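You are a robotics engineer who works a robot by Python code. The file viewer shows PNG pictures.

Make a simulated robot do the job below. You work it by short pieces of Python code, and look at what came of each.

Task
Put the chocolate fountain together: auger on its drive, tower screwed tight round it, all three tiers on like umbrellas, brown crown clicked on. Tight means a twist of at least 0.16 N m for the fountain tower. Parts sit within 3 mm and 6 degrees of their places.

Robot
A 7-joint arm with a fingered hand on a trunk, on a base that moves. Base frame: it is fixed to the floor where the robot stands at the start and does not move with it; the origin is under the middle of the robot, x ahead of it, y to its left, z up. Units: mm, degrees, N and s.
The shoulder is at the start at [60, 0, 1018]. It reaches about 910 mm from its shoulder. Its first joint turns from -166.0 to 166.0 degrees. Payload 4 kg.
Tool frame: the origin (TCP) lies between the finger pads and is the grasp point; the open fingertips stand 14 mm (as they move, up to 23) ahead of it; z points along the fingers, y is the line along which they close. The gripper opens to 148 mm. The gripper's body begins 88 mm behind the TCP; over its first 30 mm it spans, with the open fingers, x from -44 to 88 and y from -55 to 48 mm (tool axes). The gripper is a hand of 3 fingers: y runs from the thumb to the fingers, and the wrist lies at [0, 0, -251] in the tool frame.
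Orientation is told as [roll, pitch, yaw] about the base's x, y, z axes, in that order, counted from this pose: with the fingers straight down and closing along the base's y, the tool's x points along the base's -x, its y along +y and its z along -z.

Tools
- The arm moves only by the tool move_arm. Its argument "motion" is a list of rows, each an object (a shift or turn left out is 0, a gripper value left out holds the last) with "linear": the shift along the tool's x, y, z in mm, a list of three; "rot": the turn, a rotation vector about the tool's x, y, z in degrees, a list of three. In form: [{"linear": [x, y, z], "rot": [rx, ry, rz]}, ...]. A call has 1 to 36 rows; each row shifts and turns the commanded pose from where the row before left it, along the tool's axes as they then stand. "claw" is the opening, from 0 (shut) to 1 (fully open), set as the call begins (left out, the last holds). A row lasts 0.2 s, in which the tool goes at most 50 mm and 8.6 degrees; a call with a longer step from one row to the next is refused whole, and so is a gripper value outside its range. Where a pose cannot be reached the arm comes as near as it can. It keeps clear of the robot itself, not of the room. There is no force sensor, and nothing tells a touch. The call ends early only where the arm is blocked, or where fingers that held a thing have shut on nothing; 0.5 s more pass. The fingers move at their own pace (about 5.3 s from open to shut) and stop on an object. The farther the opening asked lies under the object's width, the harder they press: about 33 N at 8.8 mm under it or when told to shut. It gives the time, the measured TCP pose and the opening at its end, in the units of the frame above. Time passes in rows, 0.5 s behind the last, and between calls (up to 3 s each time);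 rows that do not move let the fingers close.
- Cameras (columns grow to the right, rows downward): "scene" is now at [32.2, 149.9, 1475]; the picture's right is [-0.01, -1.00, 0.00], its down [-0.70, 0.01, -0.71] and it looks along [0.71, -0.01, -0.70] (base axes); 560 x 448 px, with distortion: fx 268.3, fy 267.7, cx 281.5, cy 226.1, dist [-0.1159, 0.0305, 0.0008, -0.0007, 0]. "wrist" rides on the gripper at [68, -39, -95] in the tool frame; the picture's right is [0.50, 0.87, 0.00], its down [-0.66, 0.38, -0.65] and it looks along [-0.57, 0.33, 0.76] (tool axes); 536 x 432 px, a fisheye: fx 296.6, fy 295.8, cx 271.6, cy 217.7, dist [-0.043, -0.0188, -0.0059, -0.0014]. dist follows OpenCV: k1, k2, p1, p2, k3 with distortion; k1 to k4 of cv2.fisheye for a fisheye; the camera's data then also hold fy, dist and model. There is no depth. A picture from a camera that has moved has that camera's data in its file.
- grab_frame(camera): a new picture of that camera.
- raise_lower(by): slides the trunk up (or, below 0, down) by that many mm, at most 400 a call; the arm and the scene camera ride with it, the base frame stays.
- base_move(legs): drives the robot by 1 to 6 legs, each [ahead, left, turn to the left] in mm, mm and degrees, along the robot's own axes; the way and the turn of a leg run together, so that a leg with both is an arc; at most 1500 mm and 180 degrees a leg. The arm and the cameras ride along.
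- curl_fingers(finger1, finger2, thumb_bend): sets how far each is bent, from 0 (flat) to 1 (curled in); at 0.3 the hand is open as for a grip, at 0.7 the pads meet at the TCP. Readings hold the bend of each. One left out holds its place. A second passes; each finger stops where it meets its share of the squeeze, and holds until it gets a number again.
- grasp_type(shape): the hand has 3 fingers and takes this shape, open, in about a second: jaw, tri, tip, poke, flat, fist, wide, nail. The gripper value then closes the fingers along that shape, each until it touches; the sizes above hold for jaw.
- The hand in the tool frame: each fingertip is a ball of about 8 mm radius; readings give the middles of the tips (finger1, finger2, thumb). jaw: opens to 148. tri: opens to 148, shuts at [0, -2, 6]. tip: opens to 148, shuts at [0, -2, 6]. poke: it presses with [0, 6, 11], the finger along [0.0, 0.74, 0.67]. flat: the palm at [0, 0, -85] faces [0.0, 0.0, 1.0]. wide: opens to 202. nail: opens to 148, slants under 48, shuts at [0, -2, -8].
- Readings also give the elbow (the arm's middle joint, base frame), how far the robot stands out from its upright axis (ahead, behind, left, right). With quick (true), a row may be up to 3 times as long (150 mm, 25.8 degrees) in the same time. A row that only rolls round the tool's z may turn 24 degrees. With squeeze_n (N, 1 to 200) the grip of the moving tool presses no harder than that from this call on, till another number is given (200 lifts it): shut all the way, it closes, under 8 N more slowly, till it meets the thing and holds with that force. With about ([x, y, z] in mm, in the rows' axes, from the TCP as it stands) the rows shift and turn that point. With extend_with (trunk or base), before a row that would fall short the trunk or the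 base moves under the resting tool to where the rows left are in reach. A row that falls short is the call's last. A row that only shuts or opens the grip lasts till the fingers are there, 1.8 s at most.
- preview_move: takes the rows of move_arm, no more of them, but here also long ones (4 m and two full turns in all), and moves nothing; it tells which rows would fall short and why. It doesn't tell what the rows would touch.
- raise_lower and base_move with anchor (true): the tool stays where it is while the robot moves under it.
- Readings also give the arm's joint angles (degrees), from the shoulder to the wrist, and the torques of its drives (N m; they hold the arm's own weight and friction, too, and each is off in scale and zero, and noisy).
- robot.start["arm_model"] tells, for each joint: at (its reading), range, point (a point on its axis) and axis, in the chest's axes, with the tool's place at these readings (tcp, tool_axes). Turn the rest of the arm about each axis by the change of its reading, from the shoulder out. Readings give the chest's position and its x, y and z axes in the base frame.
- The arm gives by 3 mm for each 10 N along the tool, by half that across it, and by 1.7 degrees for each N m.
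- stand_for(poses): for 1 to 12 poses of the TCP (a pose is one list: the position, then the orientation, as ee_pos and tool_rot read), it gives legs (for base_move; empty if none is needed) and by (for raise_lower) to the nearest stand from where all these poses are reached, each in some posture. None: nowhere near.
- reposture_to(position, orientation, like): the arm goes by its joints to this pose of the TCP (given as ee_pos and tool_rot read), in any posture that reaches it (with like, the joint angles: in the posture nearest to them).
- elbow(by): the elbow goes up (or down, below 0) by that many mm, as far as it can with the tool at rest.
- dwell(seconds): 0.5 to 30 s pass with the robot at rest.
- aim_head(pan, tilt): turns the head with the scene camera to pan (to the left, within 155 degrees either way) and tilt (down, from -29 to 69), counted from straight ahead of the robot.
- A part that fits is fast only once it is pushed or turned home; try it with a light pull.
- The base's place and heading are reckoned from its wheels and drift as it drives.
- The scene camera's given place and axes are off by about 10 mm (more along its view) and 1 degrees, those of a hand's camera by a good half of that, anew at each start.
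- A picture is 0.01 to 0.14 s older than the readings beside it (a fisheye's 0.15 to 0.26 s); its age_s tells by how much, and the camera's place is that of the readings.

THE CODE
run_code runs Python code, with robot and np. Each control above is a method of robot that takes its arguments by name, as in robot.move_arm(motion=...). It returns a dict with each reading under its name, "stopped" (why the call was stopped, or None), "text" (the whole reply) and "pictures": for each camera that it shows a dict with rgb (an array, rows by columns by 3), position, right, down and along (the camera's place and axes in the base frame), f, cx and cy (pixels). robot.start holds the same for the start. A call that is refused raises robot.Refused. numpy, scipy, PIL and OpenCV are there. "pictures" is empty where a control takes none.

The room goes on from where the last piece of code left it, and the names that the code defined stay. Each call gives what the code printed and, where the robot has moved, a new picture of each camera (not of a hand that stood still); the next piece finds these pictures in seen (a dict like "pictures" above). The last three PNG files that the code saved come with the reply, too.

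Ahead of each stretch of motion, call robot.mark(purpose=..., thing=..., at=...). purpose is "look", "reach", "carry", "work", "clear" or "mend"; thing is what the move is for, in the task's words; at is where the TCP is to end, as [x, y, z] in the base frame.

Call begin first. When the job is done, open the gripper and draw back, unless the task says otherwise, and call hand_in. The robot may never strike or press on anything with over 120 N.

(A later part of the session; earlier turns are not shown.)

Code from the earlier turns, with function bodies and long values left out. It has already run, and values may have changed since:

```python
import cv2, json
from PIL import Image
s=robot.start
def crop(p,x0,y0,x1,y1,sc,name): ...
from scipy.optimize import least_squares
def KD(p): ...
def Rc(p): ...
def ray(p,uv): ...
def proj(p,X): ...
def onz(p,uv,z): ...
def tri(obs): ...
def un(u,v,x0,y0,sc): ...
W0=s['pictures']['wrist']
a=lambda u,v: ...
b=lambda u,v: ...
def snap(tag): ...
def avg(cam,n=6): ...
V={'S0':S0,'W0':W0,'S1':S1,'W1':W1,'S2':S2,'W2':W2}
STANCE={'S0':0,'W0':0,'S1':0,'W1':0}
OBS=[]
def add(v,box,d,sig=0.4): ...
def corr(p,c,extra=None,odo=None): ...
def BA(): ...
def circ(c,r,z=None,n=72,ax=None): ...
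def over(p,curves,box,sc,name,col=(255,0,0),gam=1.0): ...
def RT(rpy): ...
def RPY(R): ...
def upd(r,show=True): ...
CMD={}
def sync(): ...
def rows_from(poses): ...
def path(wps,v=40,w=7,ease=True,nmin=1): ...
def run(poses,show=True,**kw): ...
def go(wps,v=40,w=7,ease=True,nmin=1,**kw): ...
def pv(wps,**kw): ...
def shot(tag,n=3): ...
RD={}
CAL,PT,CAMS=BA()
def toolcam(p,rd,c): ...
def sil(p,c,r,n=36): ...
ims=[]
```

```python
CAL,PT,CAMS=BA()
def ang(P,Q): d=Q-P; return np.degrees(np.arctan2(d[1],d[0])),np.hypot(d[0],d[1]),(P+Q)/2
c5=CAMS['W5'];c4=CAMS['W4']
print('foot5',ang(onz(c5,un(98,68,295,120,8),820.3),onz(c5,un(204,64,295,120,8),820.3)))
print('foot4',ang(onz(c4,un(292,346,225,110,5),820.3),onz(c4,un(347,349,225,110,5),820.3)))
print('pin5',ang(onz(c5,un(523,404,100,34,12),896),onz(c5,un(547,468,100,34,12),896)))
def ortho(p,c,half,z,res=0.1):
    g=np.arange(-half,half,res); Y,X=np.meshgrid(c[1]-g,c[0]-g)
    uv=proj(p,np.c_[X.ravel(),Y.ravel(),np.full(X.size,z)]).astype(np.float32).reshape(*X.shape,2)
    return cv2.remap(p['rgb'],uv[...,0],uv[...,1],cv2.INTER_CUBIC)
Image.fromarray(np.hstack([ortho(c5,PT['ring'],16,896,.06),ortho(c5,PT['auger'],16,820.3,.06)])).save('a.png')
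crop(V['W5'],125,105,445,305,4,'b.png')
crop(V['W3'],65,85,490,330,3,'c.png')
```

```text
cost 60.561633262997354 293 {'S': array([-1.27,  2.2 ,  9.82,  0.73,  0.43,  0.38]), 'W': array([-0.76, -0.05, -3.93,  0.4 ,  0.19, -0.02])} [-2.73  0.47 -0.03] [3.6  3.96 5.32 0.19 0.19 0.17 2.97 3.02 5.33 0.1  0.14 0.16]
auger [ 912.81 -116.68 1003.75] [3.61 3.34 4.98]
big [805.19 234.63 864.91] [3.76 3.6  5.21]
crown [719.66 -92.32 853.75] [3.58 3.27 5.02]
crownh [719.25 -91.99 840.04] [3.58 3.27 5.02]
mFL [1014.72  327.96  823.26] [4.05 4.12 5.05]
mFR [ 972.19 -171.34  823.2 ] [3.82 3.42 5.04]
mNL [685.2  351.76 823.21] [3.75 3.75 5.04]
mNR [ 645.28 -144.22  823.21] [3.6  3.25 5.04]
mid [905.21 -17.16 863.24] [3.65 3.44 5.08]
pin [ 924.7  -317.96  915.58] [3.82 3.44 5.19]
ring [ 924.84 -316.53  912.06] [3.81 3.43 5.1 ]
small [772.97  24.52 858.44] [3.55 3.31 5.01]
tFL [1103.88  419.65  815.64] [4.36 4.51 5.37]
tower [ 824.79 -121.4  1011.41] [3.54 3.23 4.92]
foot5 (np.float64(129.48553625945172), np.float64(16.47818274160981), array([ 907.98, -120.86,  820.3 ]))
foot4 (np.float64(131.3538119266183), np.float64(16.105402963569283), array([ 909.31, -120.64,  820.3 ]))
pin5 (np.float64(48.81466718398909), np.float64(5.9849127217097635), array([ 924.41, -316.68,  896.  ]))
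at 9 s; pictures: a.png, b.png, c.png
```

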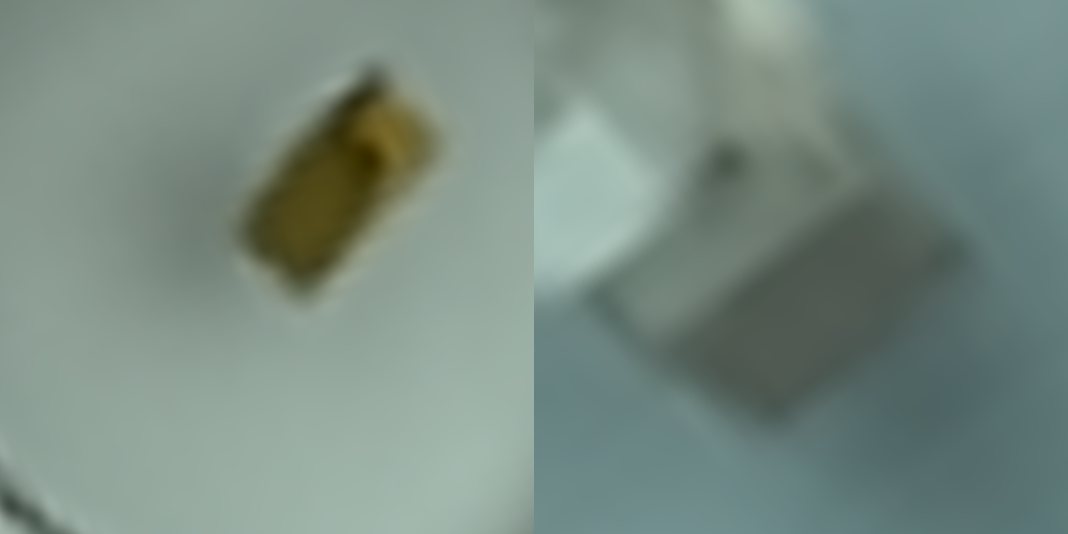

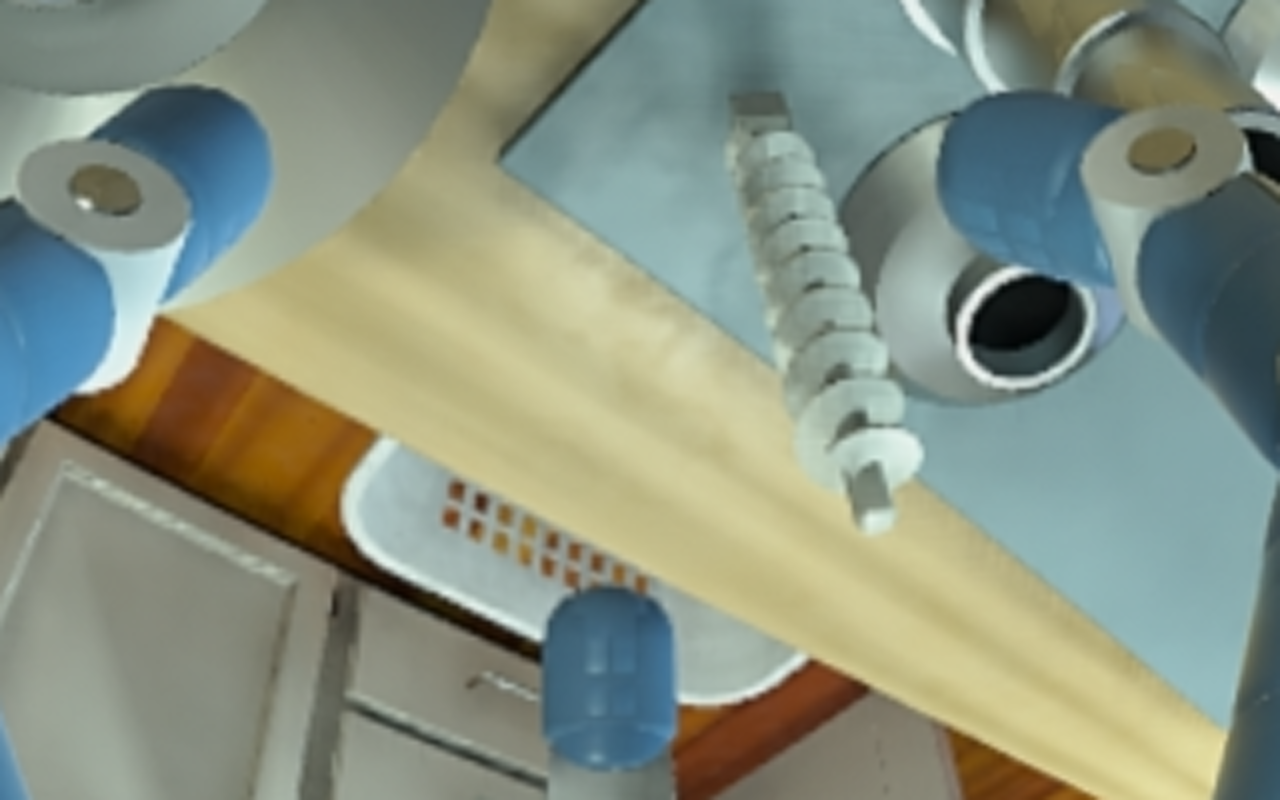

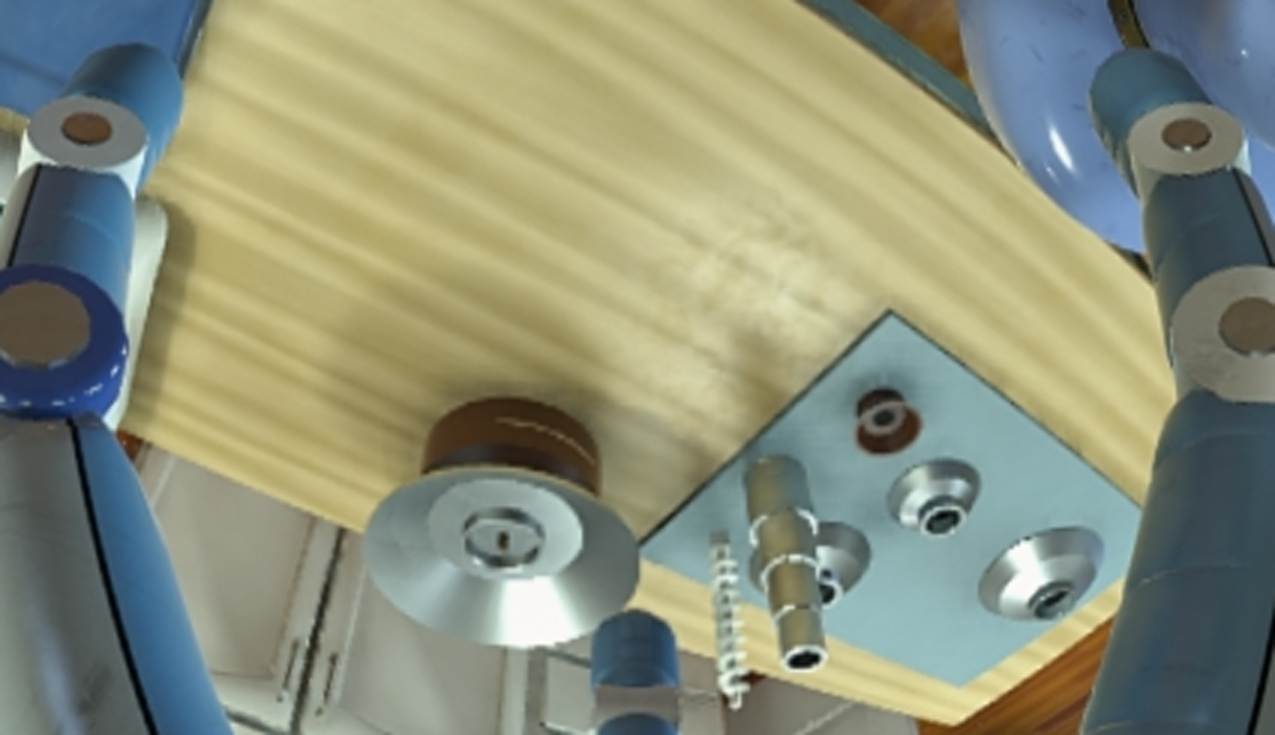

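```python
go([([912.8,-116.7,1034],[0,0,55])],v=40,w=8.3)
shot('6',8)
crop(V['W6'],0,0,536,432,2,'a.png')
crop(V['W6'],240,60,320,180,8,'b.png')
```

```text
t 11.6 stop None p [912.8, -117.2, 1034.8] rot [0.1, -0.1, 54.8] w 73.2 
  tips [[39.1, 21.7, 5.3], [-39.2, 22.4, 5.4], [-1.0, -44.8, 5.4]] 
  q [-11.0, 49.9, -2.1, 56.4, 1.8, 73.6, -135.7] tau [0.15, -12.54, 0.07, -7.42, -0.13, 0.05, 0.0] chest [260.0, -222.7, 1151.8]
at 12 s; pictures: scene, wrist, a.png, b.png
```

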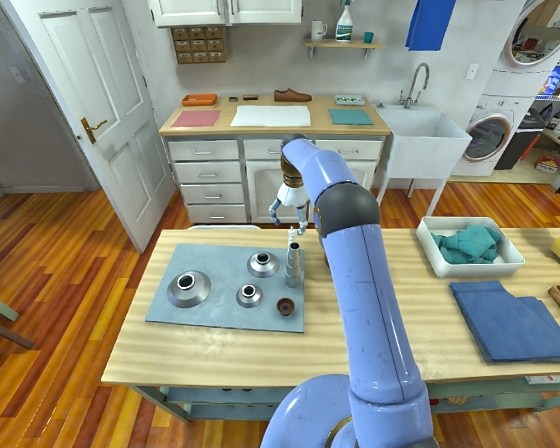

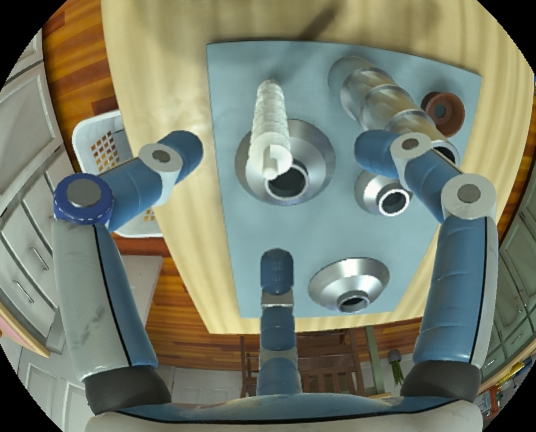

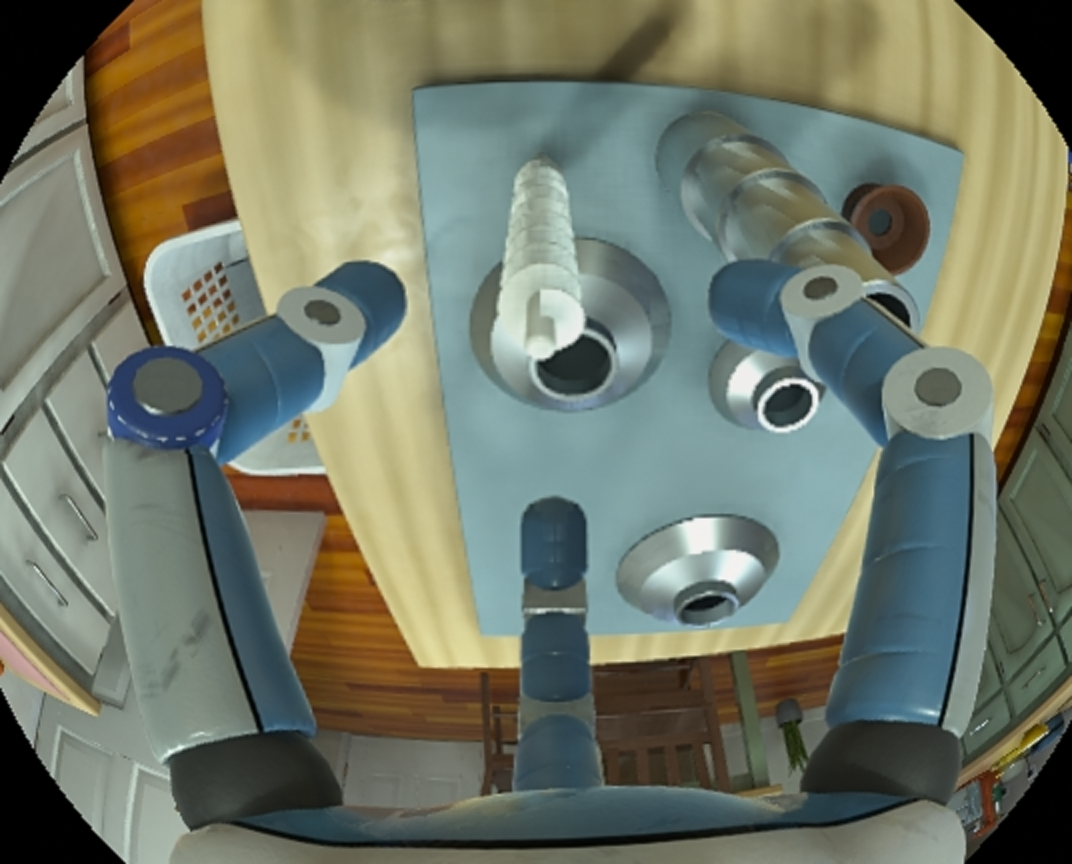

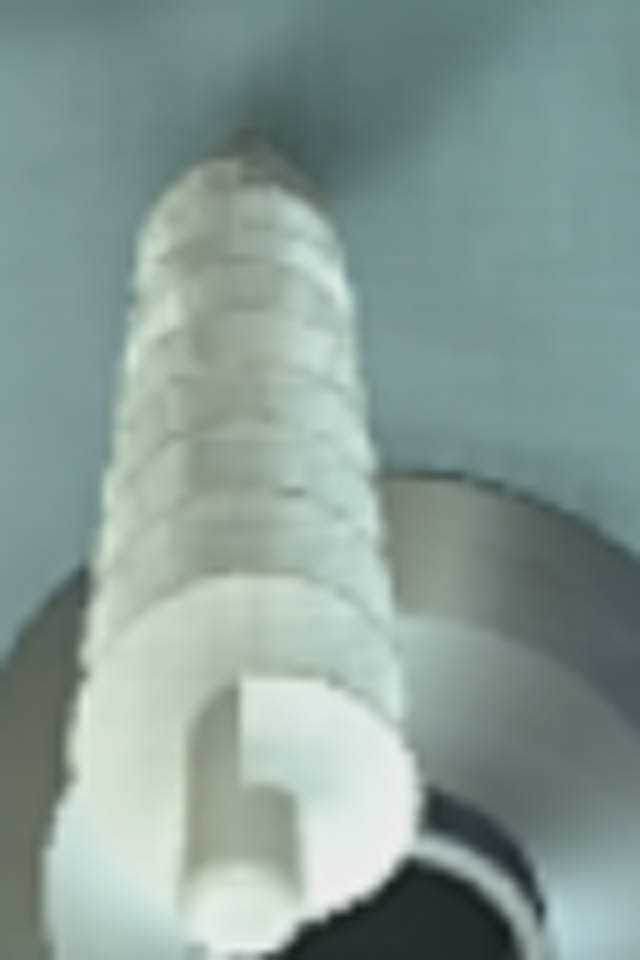

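```python
TC0=toolcam(W0,s,np.zeros(6)); print(TC0['position'],Rc(TC0)*100)
add('W6',(0,0,2),dict(mFR=(413,89),mNR=(964,154),mFL=(481,635),mNL=(786,625),tFL=(419,666),big=(706,606),mid=(573,364),small=(786,405),crownh=(879,221),crown=(891,230)))
add('W6',(240,60,8),dict(auger=(240,912)))
TIPS=[]
def addtip(c,box,pts):
    TIPS.append((np.array(c),np.array([un(*q,*box) for q in pts])))
f3=RD['3']['fingertips'];f6=RD['6']['fingertips']
addtip(f3[2],(65,85,3),[(110,47),(135,42),(160,50),(176,70),(182,98)])
addtip(f3[0],(65,85,3),[(1090,92),(1095,68),(1112,52),(1135,47),(1160,52)])
addtip(f3[1],(65,85,3),[(593,640),(603,622),(636,608),(665,620),(676,642)])
addtip(f6[2],(0,0,2),[(360,261),(385,266),(401,281),(407,300),(401,322)])
addtip(f6[0],(0,0,2),[(750,259),(727,264),(713,280),(709,300),(716,323)])
addtip(f6[1],(0,0,2),[(522,522),(531,504),(554,496),(577,504),(586,522)])
def BA(fix=None):
    names=sorted({o[1] for o in OBS}); vs=sorted({o[0] for o in OBS})
    X0=np.array([tri([(V[o[0]],o[2]) for o in OBS if o[1]==n])[0] for n in names])
    G={v:([names.index(o[1]) for o in OBS if o[0]==v],np.array([o[2] for o in OBS if o[0]==v]),np.array([o[3] for o in OBS if o[0]==v])) for v in vs}
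    def unpack(x):
        c={'S':x[:6],'W':x[6:12]};odo=x[12:15];e=x[16:16+6*len(vs)].reshape(-1,6);X=x[16+6*len(vs):].reshape(-1,3)
        cams={v:corr(V[v],c[v[0]],e[i],odo if v in STANCE else None) for i,v in enumerate(vs)}
        return c,odo,e,X,cams
    def f(x):
        c,odo,e,X,cams=unpack(x)
        r=[((proj(cams[v],X[G[v][0]])-G[v][1])/G[v][2][:,None]).ravel() for v in vs]
        r+=[c['S']/[6,6,10,.6,.6,.6],c['W']/[3.5,3.5,5,.4,.4,.4],odo/[4,4,.3],(e/[.7,.7,.7,.12,.12,.12]).ravel(),[x[15]/1.]]
        zs=np.array([X[names.index(k)][2] for k in('mNR','mNL','mFL','mFR')]); r.append((zs-zs.mean())/.2)
        q=corr(TC0,c['W'])
        for cc,uv in TIPS: r.append((np.linalg.norm(np.cross(ray(q,uv),cc-q['position']),axis=1)-8.5-x[15])/.5)
        return np.concatenate(r)
    sol=least_squares(f,np.r_[np.zeros(16+6*len(vs)),X0.ravel()],loss='soft_l1',f_scale=2)
    c,odo,e,X,cams=unpack(sol.x)
    sd=np.sqrt(np.diag(np.linalg.inv(sol.jac.T@sol.jac)))
    print('cost',sol.cost,len(sol.fun),c,odo,sd[:12],'tip r',8.5+sol.x[15],'\ntipres',sol.fun[-30:]*.5)
    for i,k in enumerate(names): print(k,X[i],sd[16+6*len(vs):].reshape(-1,3)[i])
    print({v:e[i] for i,v in enumerate(vs) if v[0]=='W'})
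    return c,dict(zip(names,X)),cams
CAL,PT,CAMS=BA()
TC=corr(TC0,CAL['W']);print(TC['position'])
def toolpose(cam):
    R=Rc(cam).T@Rc(TC); return cam['position']-R@TC['position'],R
for t in '456':
    p,R=toolpose(CAMS['W'+t]); print(t,p,RPY(R),RD[t]['ee_pos'],RD[t]['tool_rot'])
print('auger in tool',R.T@(PT['auger']-p))
```

```text
[ 68.47 -39.48 -95.4 ] [[ 49.78  86.73  -0.1 ]
 [-65.69  37.63 -65.34]
 [-56.63  32.59  75.7 ]]
cost 111.28307347392985 352 {'S': array([-1.12, -2.22, 15.09,  0.74,  0.34,  0.37]), 'W': array([-3.42,  4.55,  1.21,  0.34,  0.26, -0.11])} [-2.82  1.25 -0.01] [2.43 2.69 1.92 0.17 0.16 0.13 0.31 0.36 0.46 0.08 0.11 0.1 ] tip r 8.55621810340928 
tipres [-0.1  -0.44 -0.75 -1.05 -0.92  0.07  0.37  0.14 -0.22 -0.25  0.31 -0.02 -0.21 -0.01  0.13  0.68  0.64  0.63  0.54  0.02  0.16  0.11 -0.2  -0.42 -0.36  0.01
  0.25  0.    0.36  0.17]
auger [ 918.12 -114.69 1004.51] [0.8  0.81 0.96]
big [809.09 234.98 866.43] [1.29 1.64 1.47]
crown [725.96 -90.68 854.03] [0.91 0.92 1.29]
crownh [725.9  -90.21 839.97] [0.87 0.89 1.22]
mFL [1019.57  330.17  824.01] [1.76 2.19 1.27]
mFR [ 978.43 -168.34  823.86] [1.13 0.8  1.27]
mNL [692.01 353.99 823.9 ] [1.46 2.   1.27]
mNR [ 651.37 -141.87  823.93] [0.87 0.87 1.25]
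mid [910.03 -15.54 864.63] [1.01 1.1  1.33]
pin [ 931.58 -315.19  915.19] [1.14 0.84 1.75]
ring [ 931.7  -313.84  911.76] [1.05 0.78 1.43]
small [778.93  26.34 858.83] [0.92 1.09 1.22]
tFL [1109.04  421.62  816.36] [2.24 2.67 1.82]
tower [ 830.81 -119.34 1011.81] [0.75 0.84 0.97]
{'W0': array([ 0.01, -0.44, -0.03, -0.11, -0.04, -0.13]), 'W1': array([ 0.17, -0.51,  0.2 , -0.03, -0.04, -0.11]), 'W2': array([-0.39,  1.88,  0.  ,  0.11,  0.19,  0.17]), 'W3': array([-0.27,  0.13,  0.34,  0.08, -0.02,  0.04]), 'W4': array([-0.1 , -0.03,  0.15, -0.06,  0.11, -0.08]), 'W5': array([-0.58,  0.25,  0.28,  0.07, -0.08,  0.17]), 'W6': array([ 1.52, -0.64, -1.18, -0.1 , -0.17,  0.06])}
[ 63.09 -40.34 -97.46]
4 [ 819.34 -245.34 1085.57] [-0.13  0.33 14.78] [820.4, -246.1, 1086.5] [-0.1, 0.4, 14.9]
5 [ 888.74 -196.86 1059.11] [0.01 0.14 5.28] [889.3, -196.3, 1060.6] [-0.2, 0.2, 4.9]
6 [ 913.78 -118.05 1033.26] [-0.09 -0.18 55.05] [912.8, -117.2, 1034.8] [0.1, -0.1, 54.8]
auger in tool [-5.16 -1.59 28.77]
at 12 s; pictures: none, as the robot has not moved
```

```python
print(CMD['p'],RPY(CMD['R']))
tgt=CMD['p']+CMD['R']@np.array([-5.16,-1.59,27.0]); print(tgt)
robot.mark(purpose='reach',thing='auger',at=[float(x) for x in tgt.round(1)])
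go([(tgt,[0,0,55])],v=6,claw=0.15,squeeze_n=12)
shot('7',8)
crop(V['W7'],190,150,370,290,6,'a.png')
```

```text
[ 912.8 -116.7 1034. ] [ 0.  0. 55.]
[ 917.06 -113.39 1007.  ]
t 13.5 stop None p [916.3, -114.5, 1007.6] rot [0.1, -0.1, 54.8] w 22.7 
  tips [[13.8, 7.7, 3.5], [-12.7, 6.9, 3.6], [-0.3, -17.1, 5.1]] 
  q [-11.1, 52.2, -1.8, 57.1, 1.6, 70.7, -135.4] tau [-0.27, -12.91, 0.14, -6.55, -0.04, -0.03, 0.03] chest [260.0, -222.8, 1151.8]
at 13 s; pictures: scene, wrist, a.png
```

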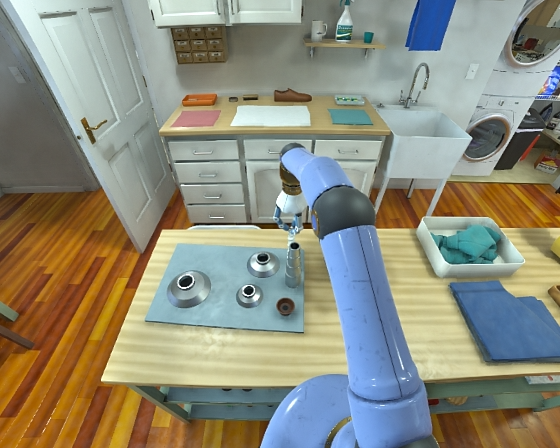

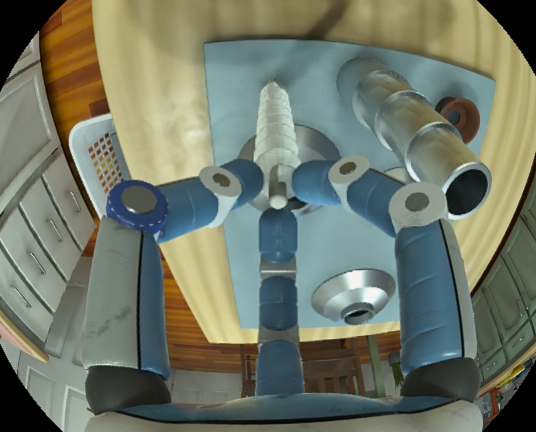

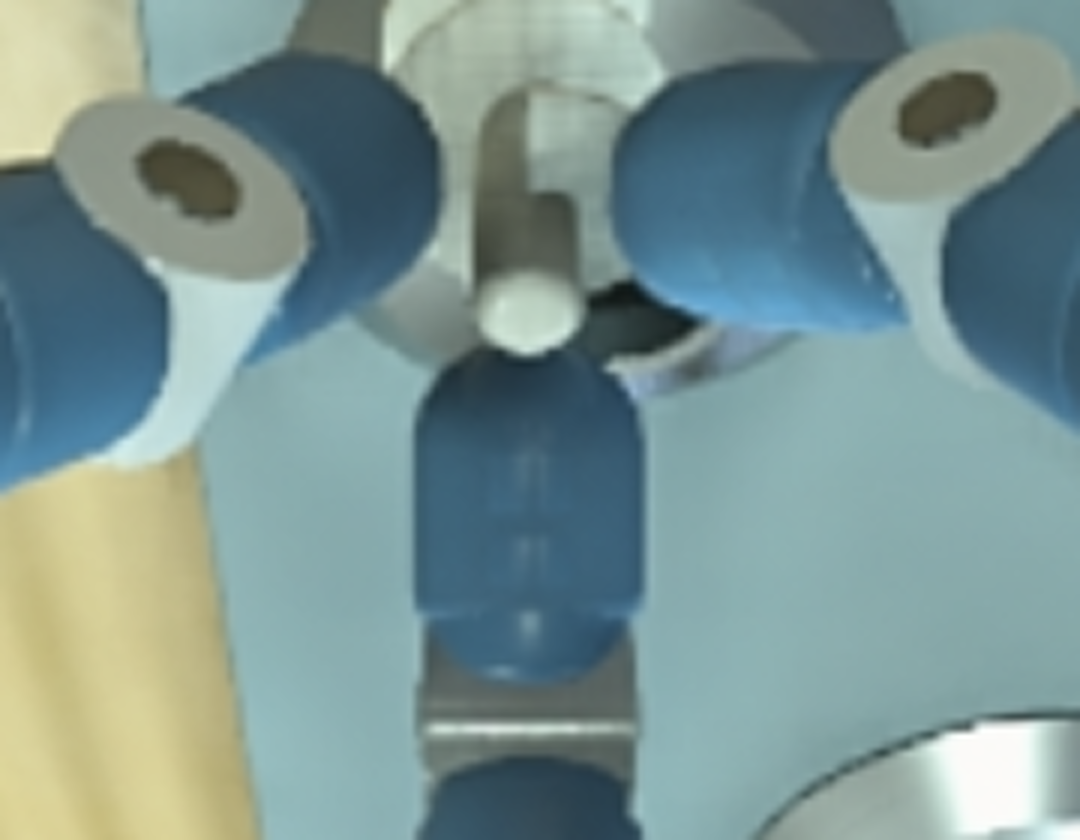

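```python
print(un(530,313,190,150,6),proj(TC,[0,0,1.8]),proj(TC,[0,0,2.8]),proj(TC,[0,0,183]))
crop(V['W7'],245,65,305,125,12,'b.png')
def hold(n=1,**kw): return run([(CMD['p'],CMD['R'])]*n,**kw)
hold(2,claw=0,squeeze_n=12)
shot('8',8)
crop(V['W8'],190,150,370,290,6,'a.png')
crop(V['W8'],245,65,305,125,12,'c.png')
```

```text
[277.92 201.75] [278.62 199.87] [278.57 198.45] [274.08  87.17]
t 14.7 stop None p [916.0, -115.5, 1008.5] rot [0.1, -0.1, 54.8] w 14.8 
  tips [[11.4, 7.1, 5.4], [-12.0, 6.4, 4.6], [0.4, -14.5, 5.6]] 
  q [-11.1, 52.1, -1.8, 57.1, 1.6, 70.8, -135.4] tau [-0.31, -11.8, 0.23, -6.21, 0.01, 0.01, 0.08] chest [259.8, -222.8, 1151.8]
at 15 s; pictures: scene, wrist, b.png, a.png, c.png
```

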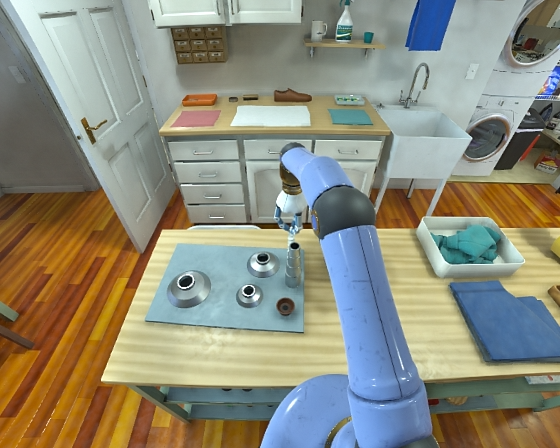

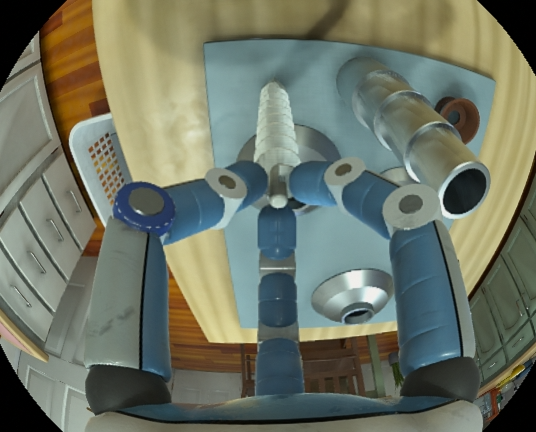

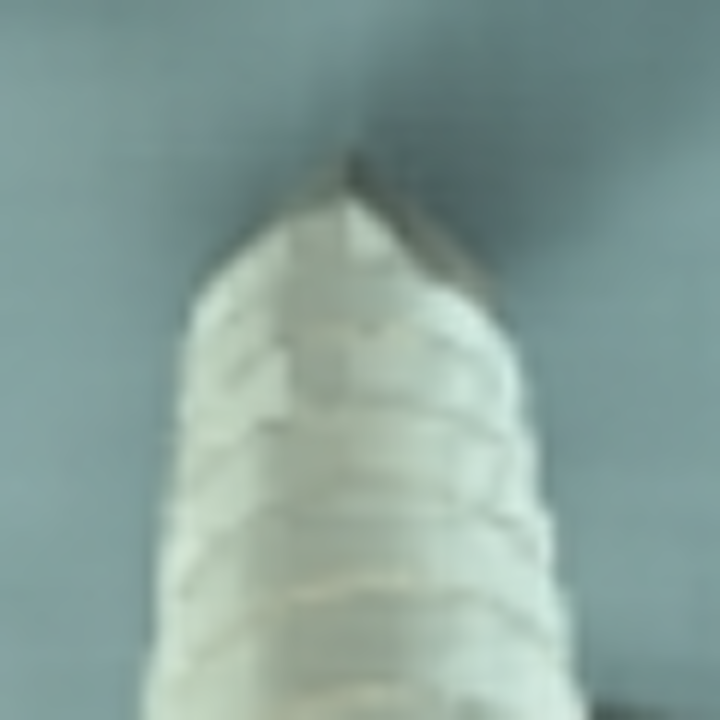

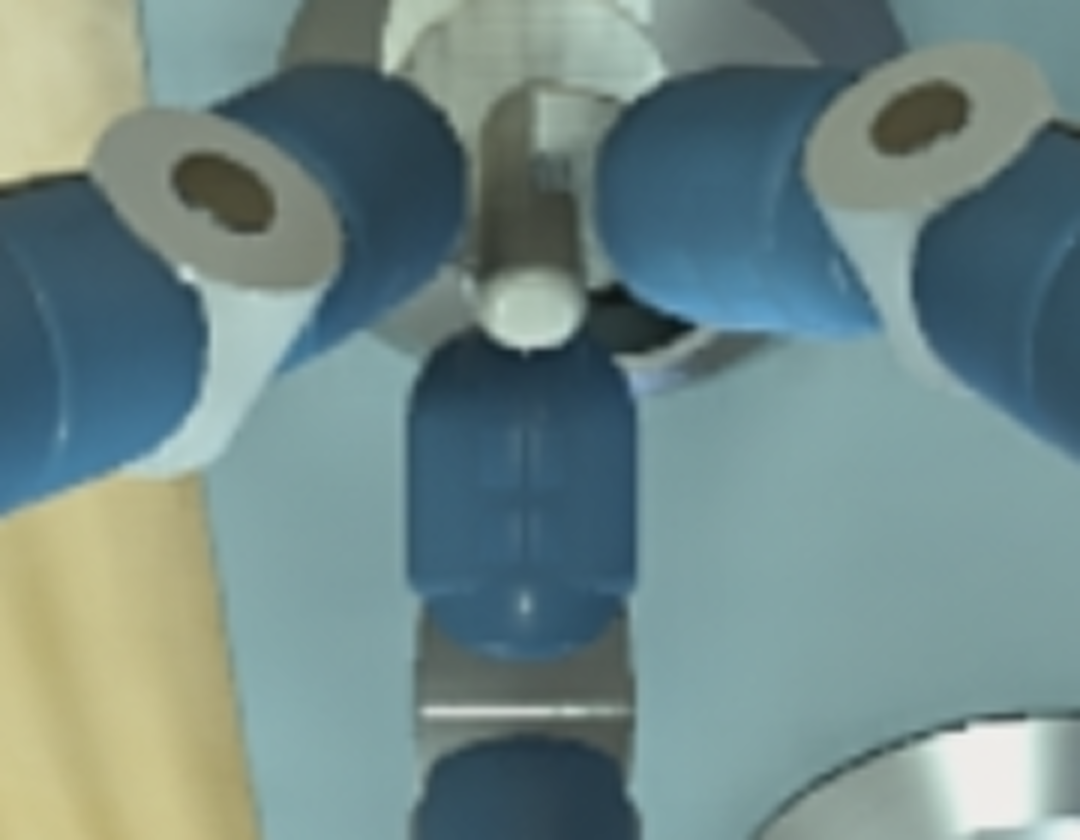

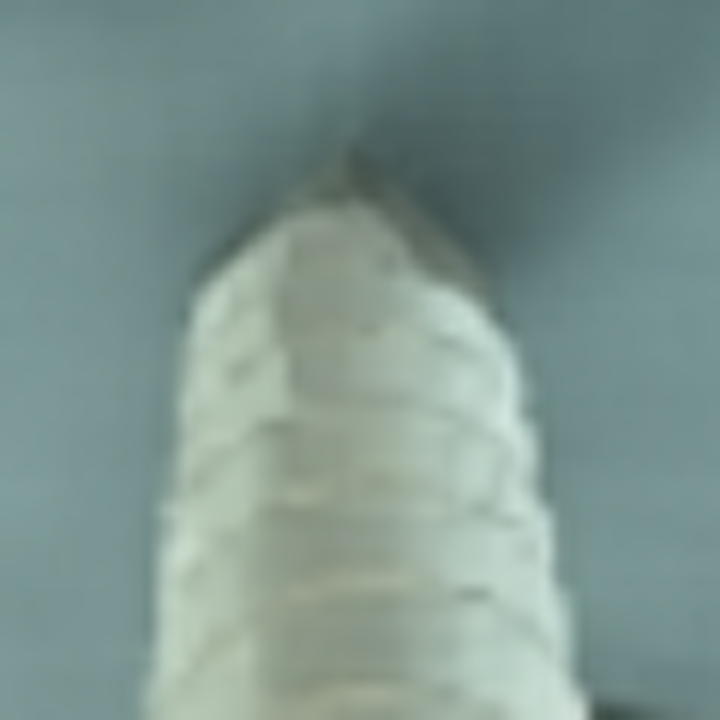

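```python
upd(robot.dwell(seconds=0.6))
shot('8',8)
crop(V['W8'],190,150,370,290,6,'a.png')
crop(V['W8'],245,65,305,125,12,'c.png')
```

```text
t 15.3 stop None p [916.0, -115.5, 1008.5] rot [0.1, -0.1, 54.8] w 14.5 
  tips [[11.4, 7.1, 5.4], [-11.7, 6.5, 5.3], [0.4, -14.5, 5.6]] 
  q [-11.1, 52.1, -1.8, 57.1, 1.6, 70.8, -135.4] tau [-0.16, -11.71, 0.21, -5.91, 0.0, -0.03, 0.06] chest [259.8, -222.8, 1151.8]
at 15 s; pictures: scene, wrist, a.png, c.png
```

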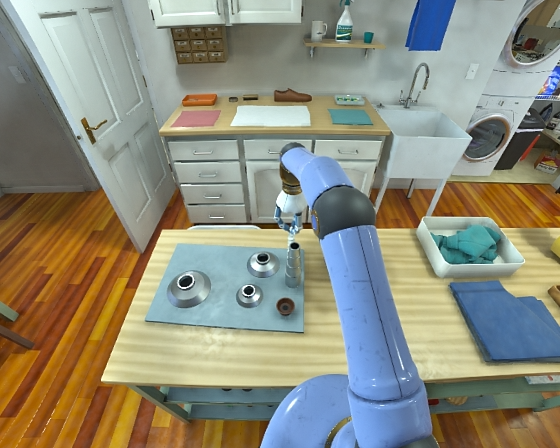

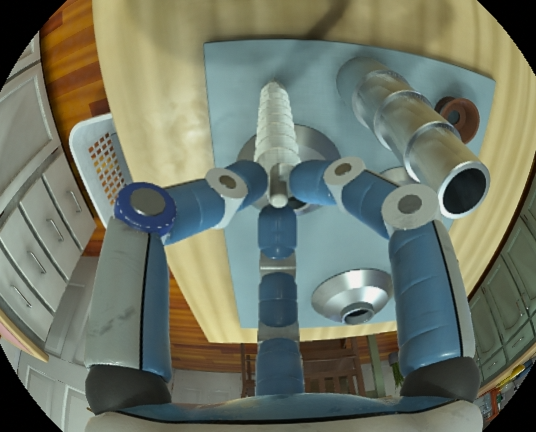

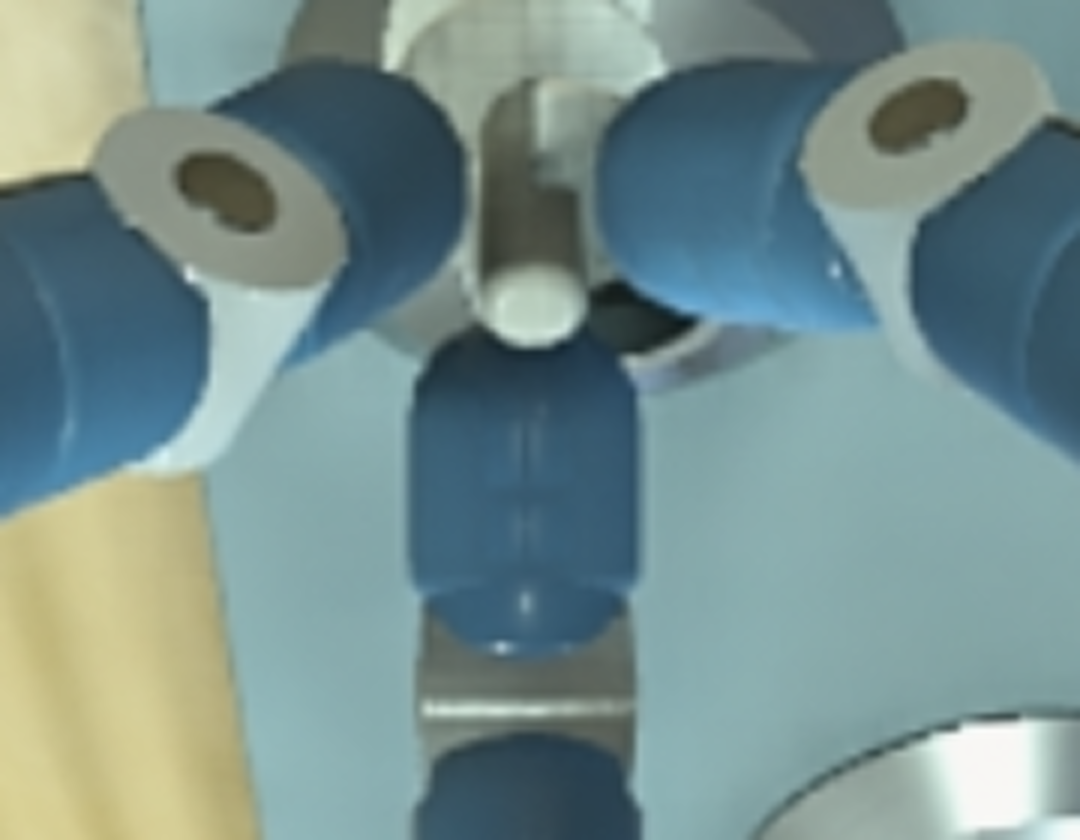

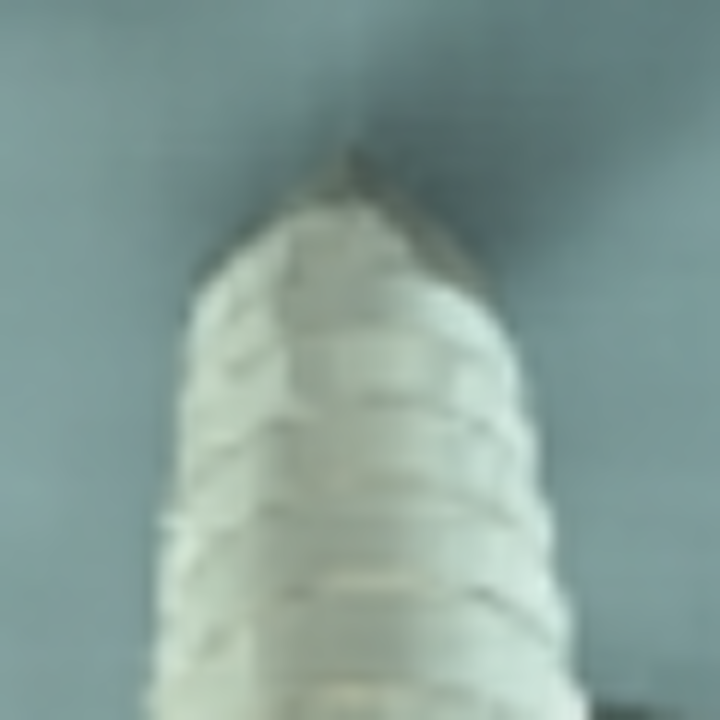

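```python
tgt=CMD['p']+[0,0,-28]
robot.mark(purpose='reach',thing='auger',at=[float(x) for x in tgt.round(1)])
run([(CMD['p'],CMD['R'])]+path([(tgt,[0,0,55])],v=12),claw=0.24)
shot('9',4)
crop(V['W9'],190,130,370,290,5,'a.png')
```

```text
t 17.7 stop None p [917.2, -114.8, 978.7] rot [0.2, 0.0, 54.8] w 34.1 
  tips [[22.5, 12.4, 5.6], [-22.3, 11.7, 5.8], [0.1, -24.8, 5.4]] 
  q [-11.0, 54.0, -1.5, 58.9, 1.4, 67.2, -135.3] tau [-0.21, -13.41, 0.13, -6.82, -0.04, -0.04, 0.05] chest [260.2, -222.7, 1151.8]
at 18 s; pictures: scene, wrist, a.png
```

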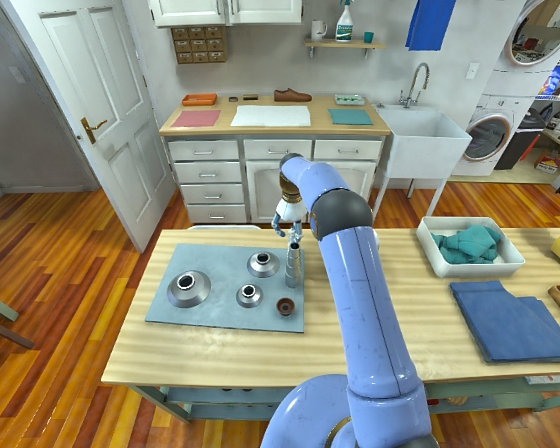

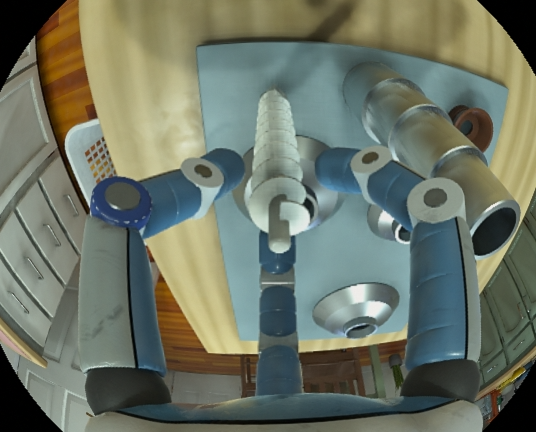

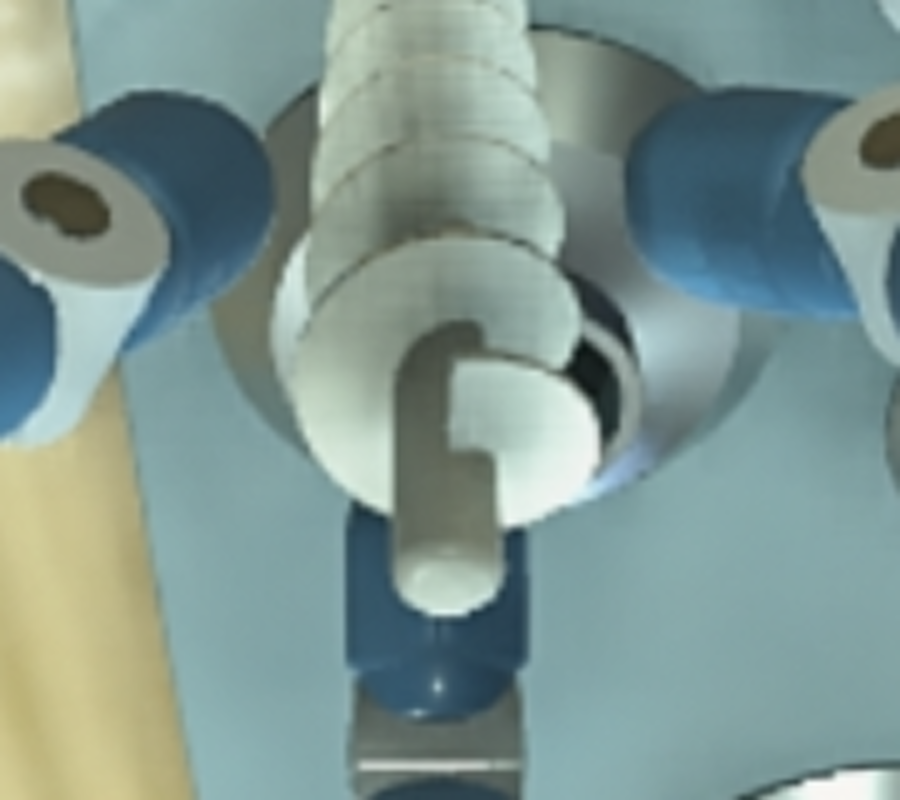

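```python
hold(2,claw=0,squeeze_n=14)
shot('10',8)
crop(V['W10'],190,130,370,290,5,'a.png')
crop(V['W9'],245,75,305,135,12,'b.png')
crop(V['W10'],245,75,305,135,12,'c.png')
```

```text
t 19.2 stop None p [917.3, -114.9, 978.9] rot [0.1, -0.1, 54.8] w 18.2 
  tips [[15.8, 8.9, 5.7], [-15.2, 9.3, 4.8], [-0.4, -15.2, 5.8]] 
  q [-11.0, 54.0, -1.5, 58.9, 1.4, 67.1, -135.3] tau [-0.52, -13.08, 0.29, -7.49, 0.04, 0.03, 0.07] chest [260.1, -222.8, 1151.8]
at 19 s; pictures: scene, wrist, a.png, b.png, c.png
```

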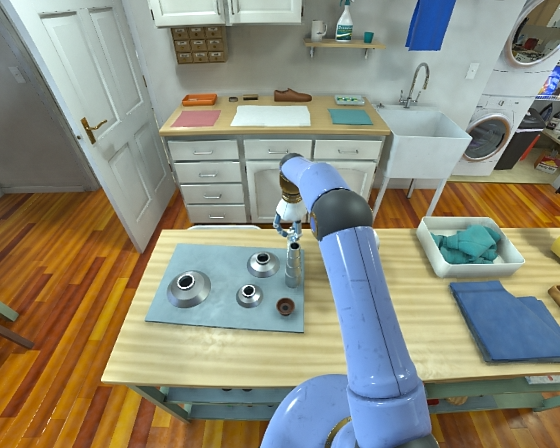

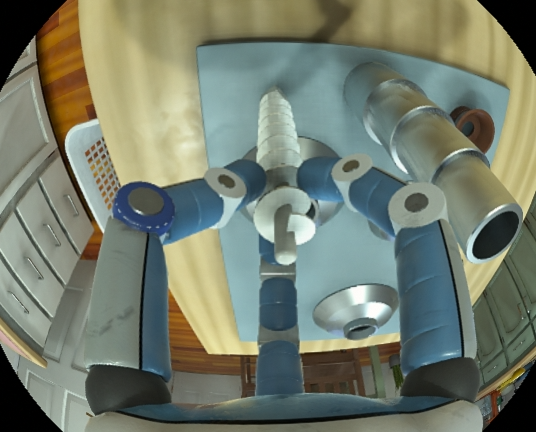

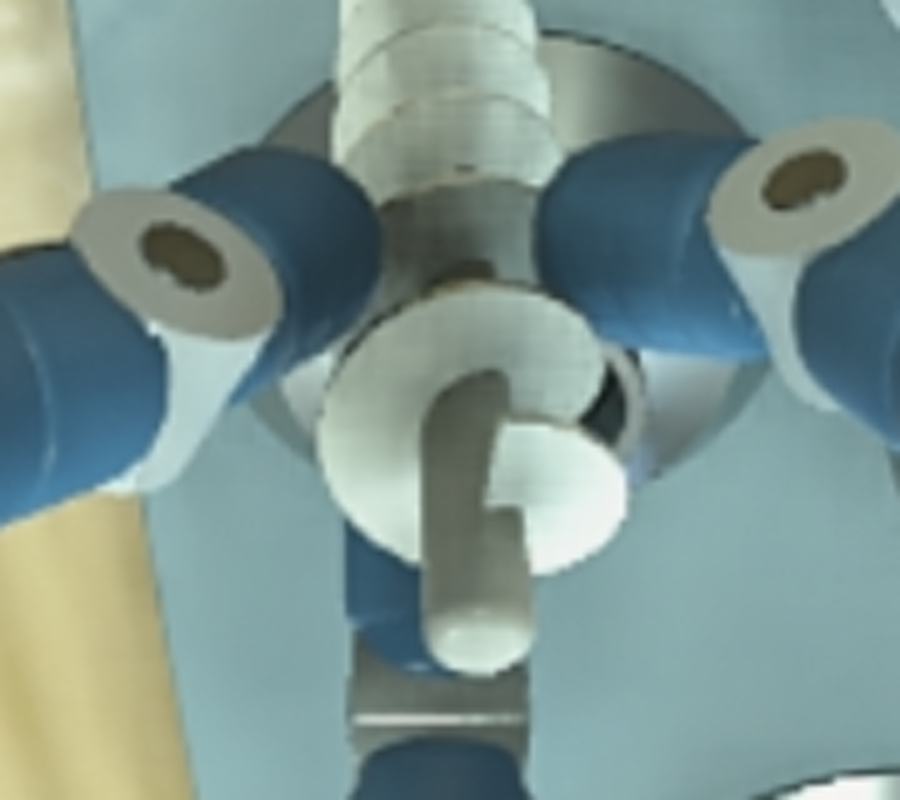

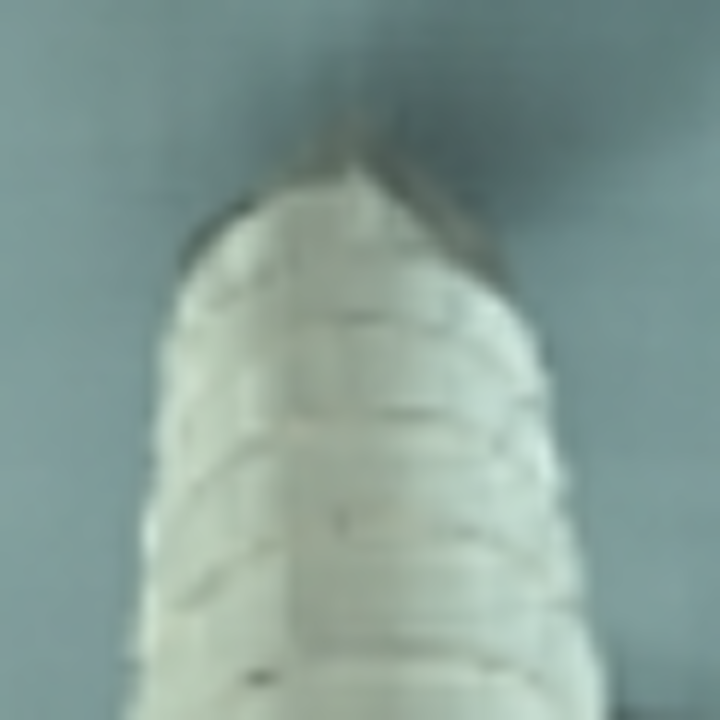

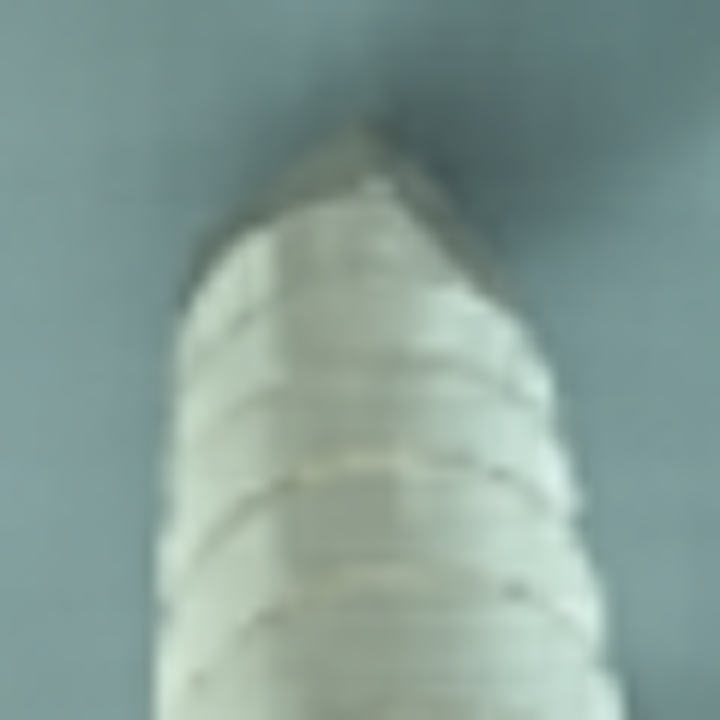

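```python
robot.mark(purpose='carry',thing='auger',at=[931.5,-314,1055])
p0=CMD['p'].copy()
go([(p0+[0,0,50],[0,0,55]),([919,-160,1112],[0,0,57]),([925,-240,1115],[0,0,61]),([931,-313,1100],[0,0,65])],v=40)
shot('11',8)
crop(V['W11'],190,130,370,290,5,'a.png')
crop(V['W11'],220,25,330,135,9,'b.png')
```

```text
t 21.7 stop None p [930.0, -314.5, 1100.1] rot [0.0, -0.1, 65.0] w 17.0 
  tips [[15.8, 8.9, 5.7], [-15.2, 9.3, 4.8], [-0.4, -15.2, 5.8]] 
  q [8.1, 53.3, -1.5, 38.4, 1.4, 88.3, -164.1] tau [-0.69, -12.98, -0.07, -6.97, -0.13, -0.05, 0.11] chest [260.1, -222.7, 1152.1]
at 22 s; pictures: scene, wrist, a.png, b.png
```

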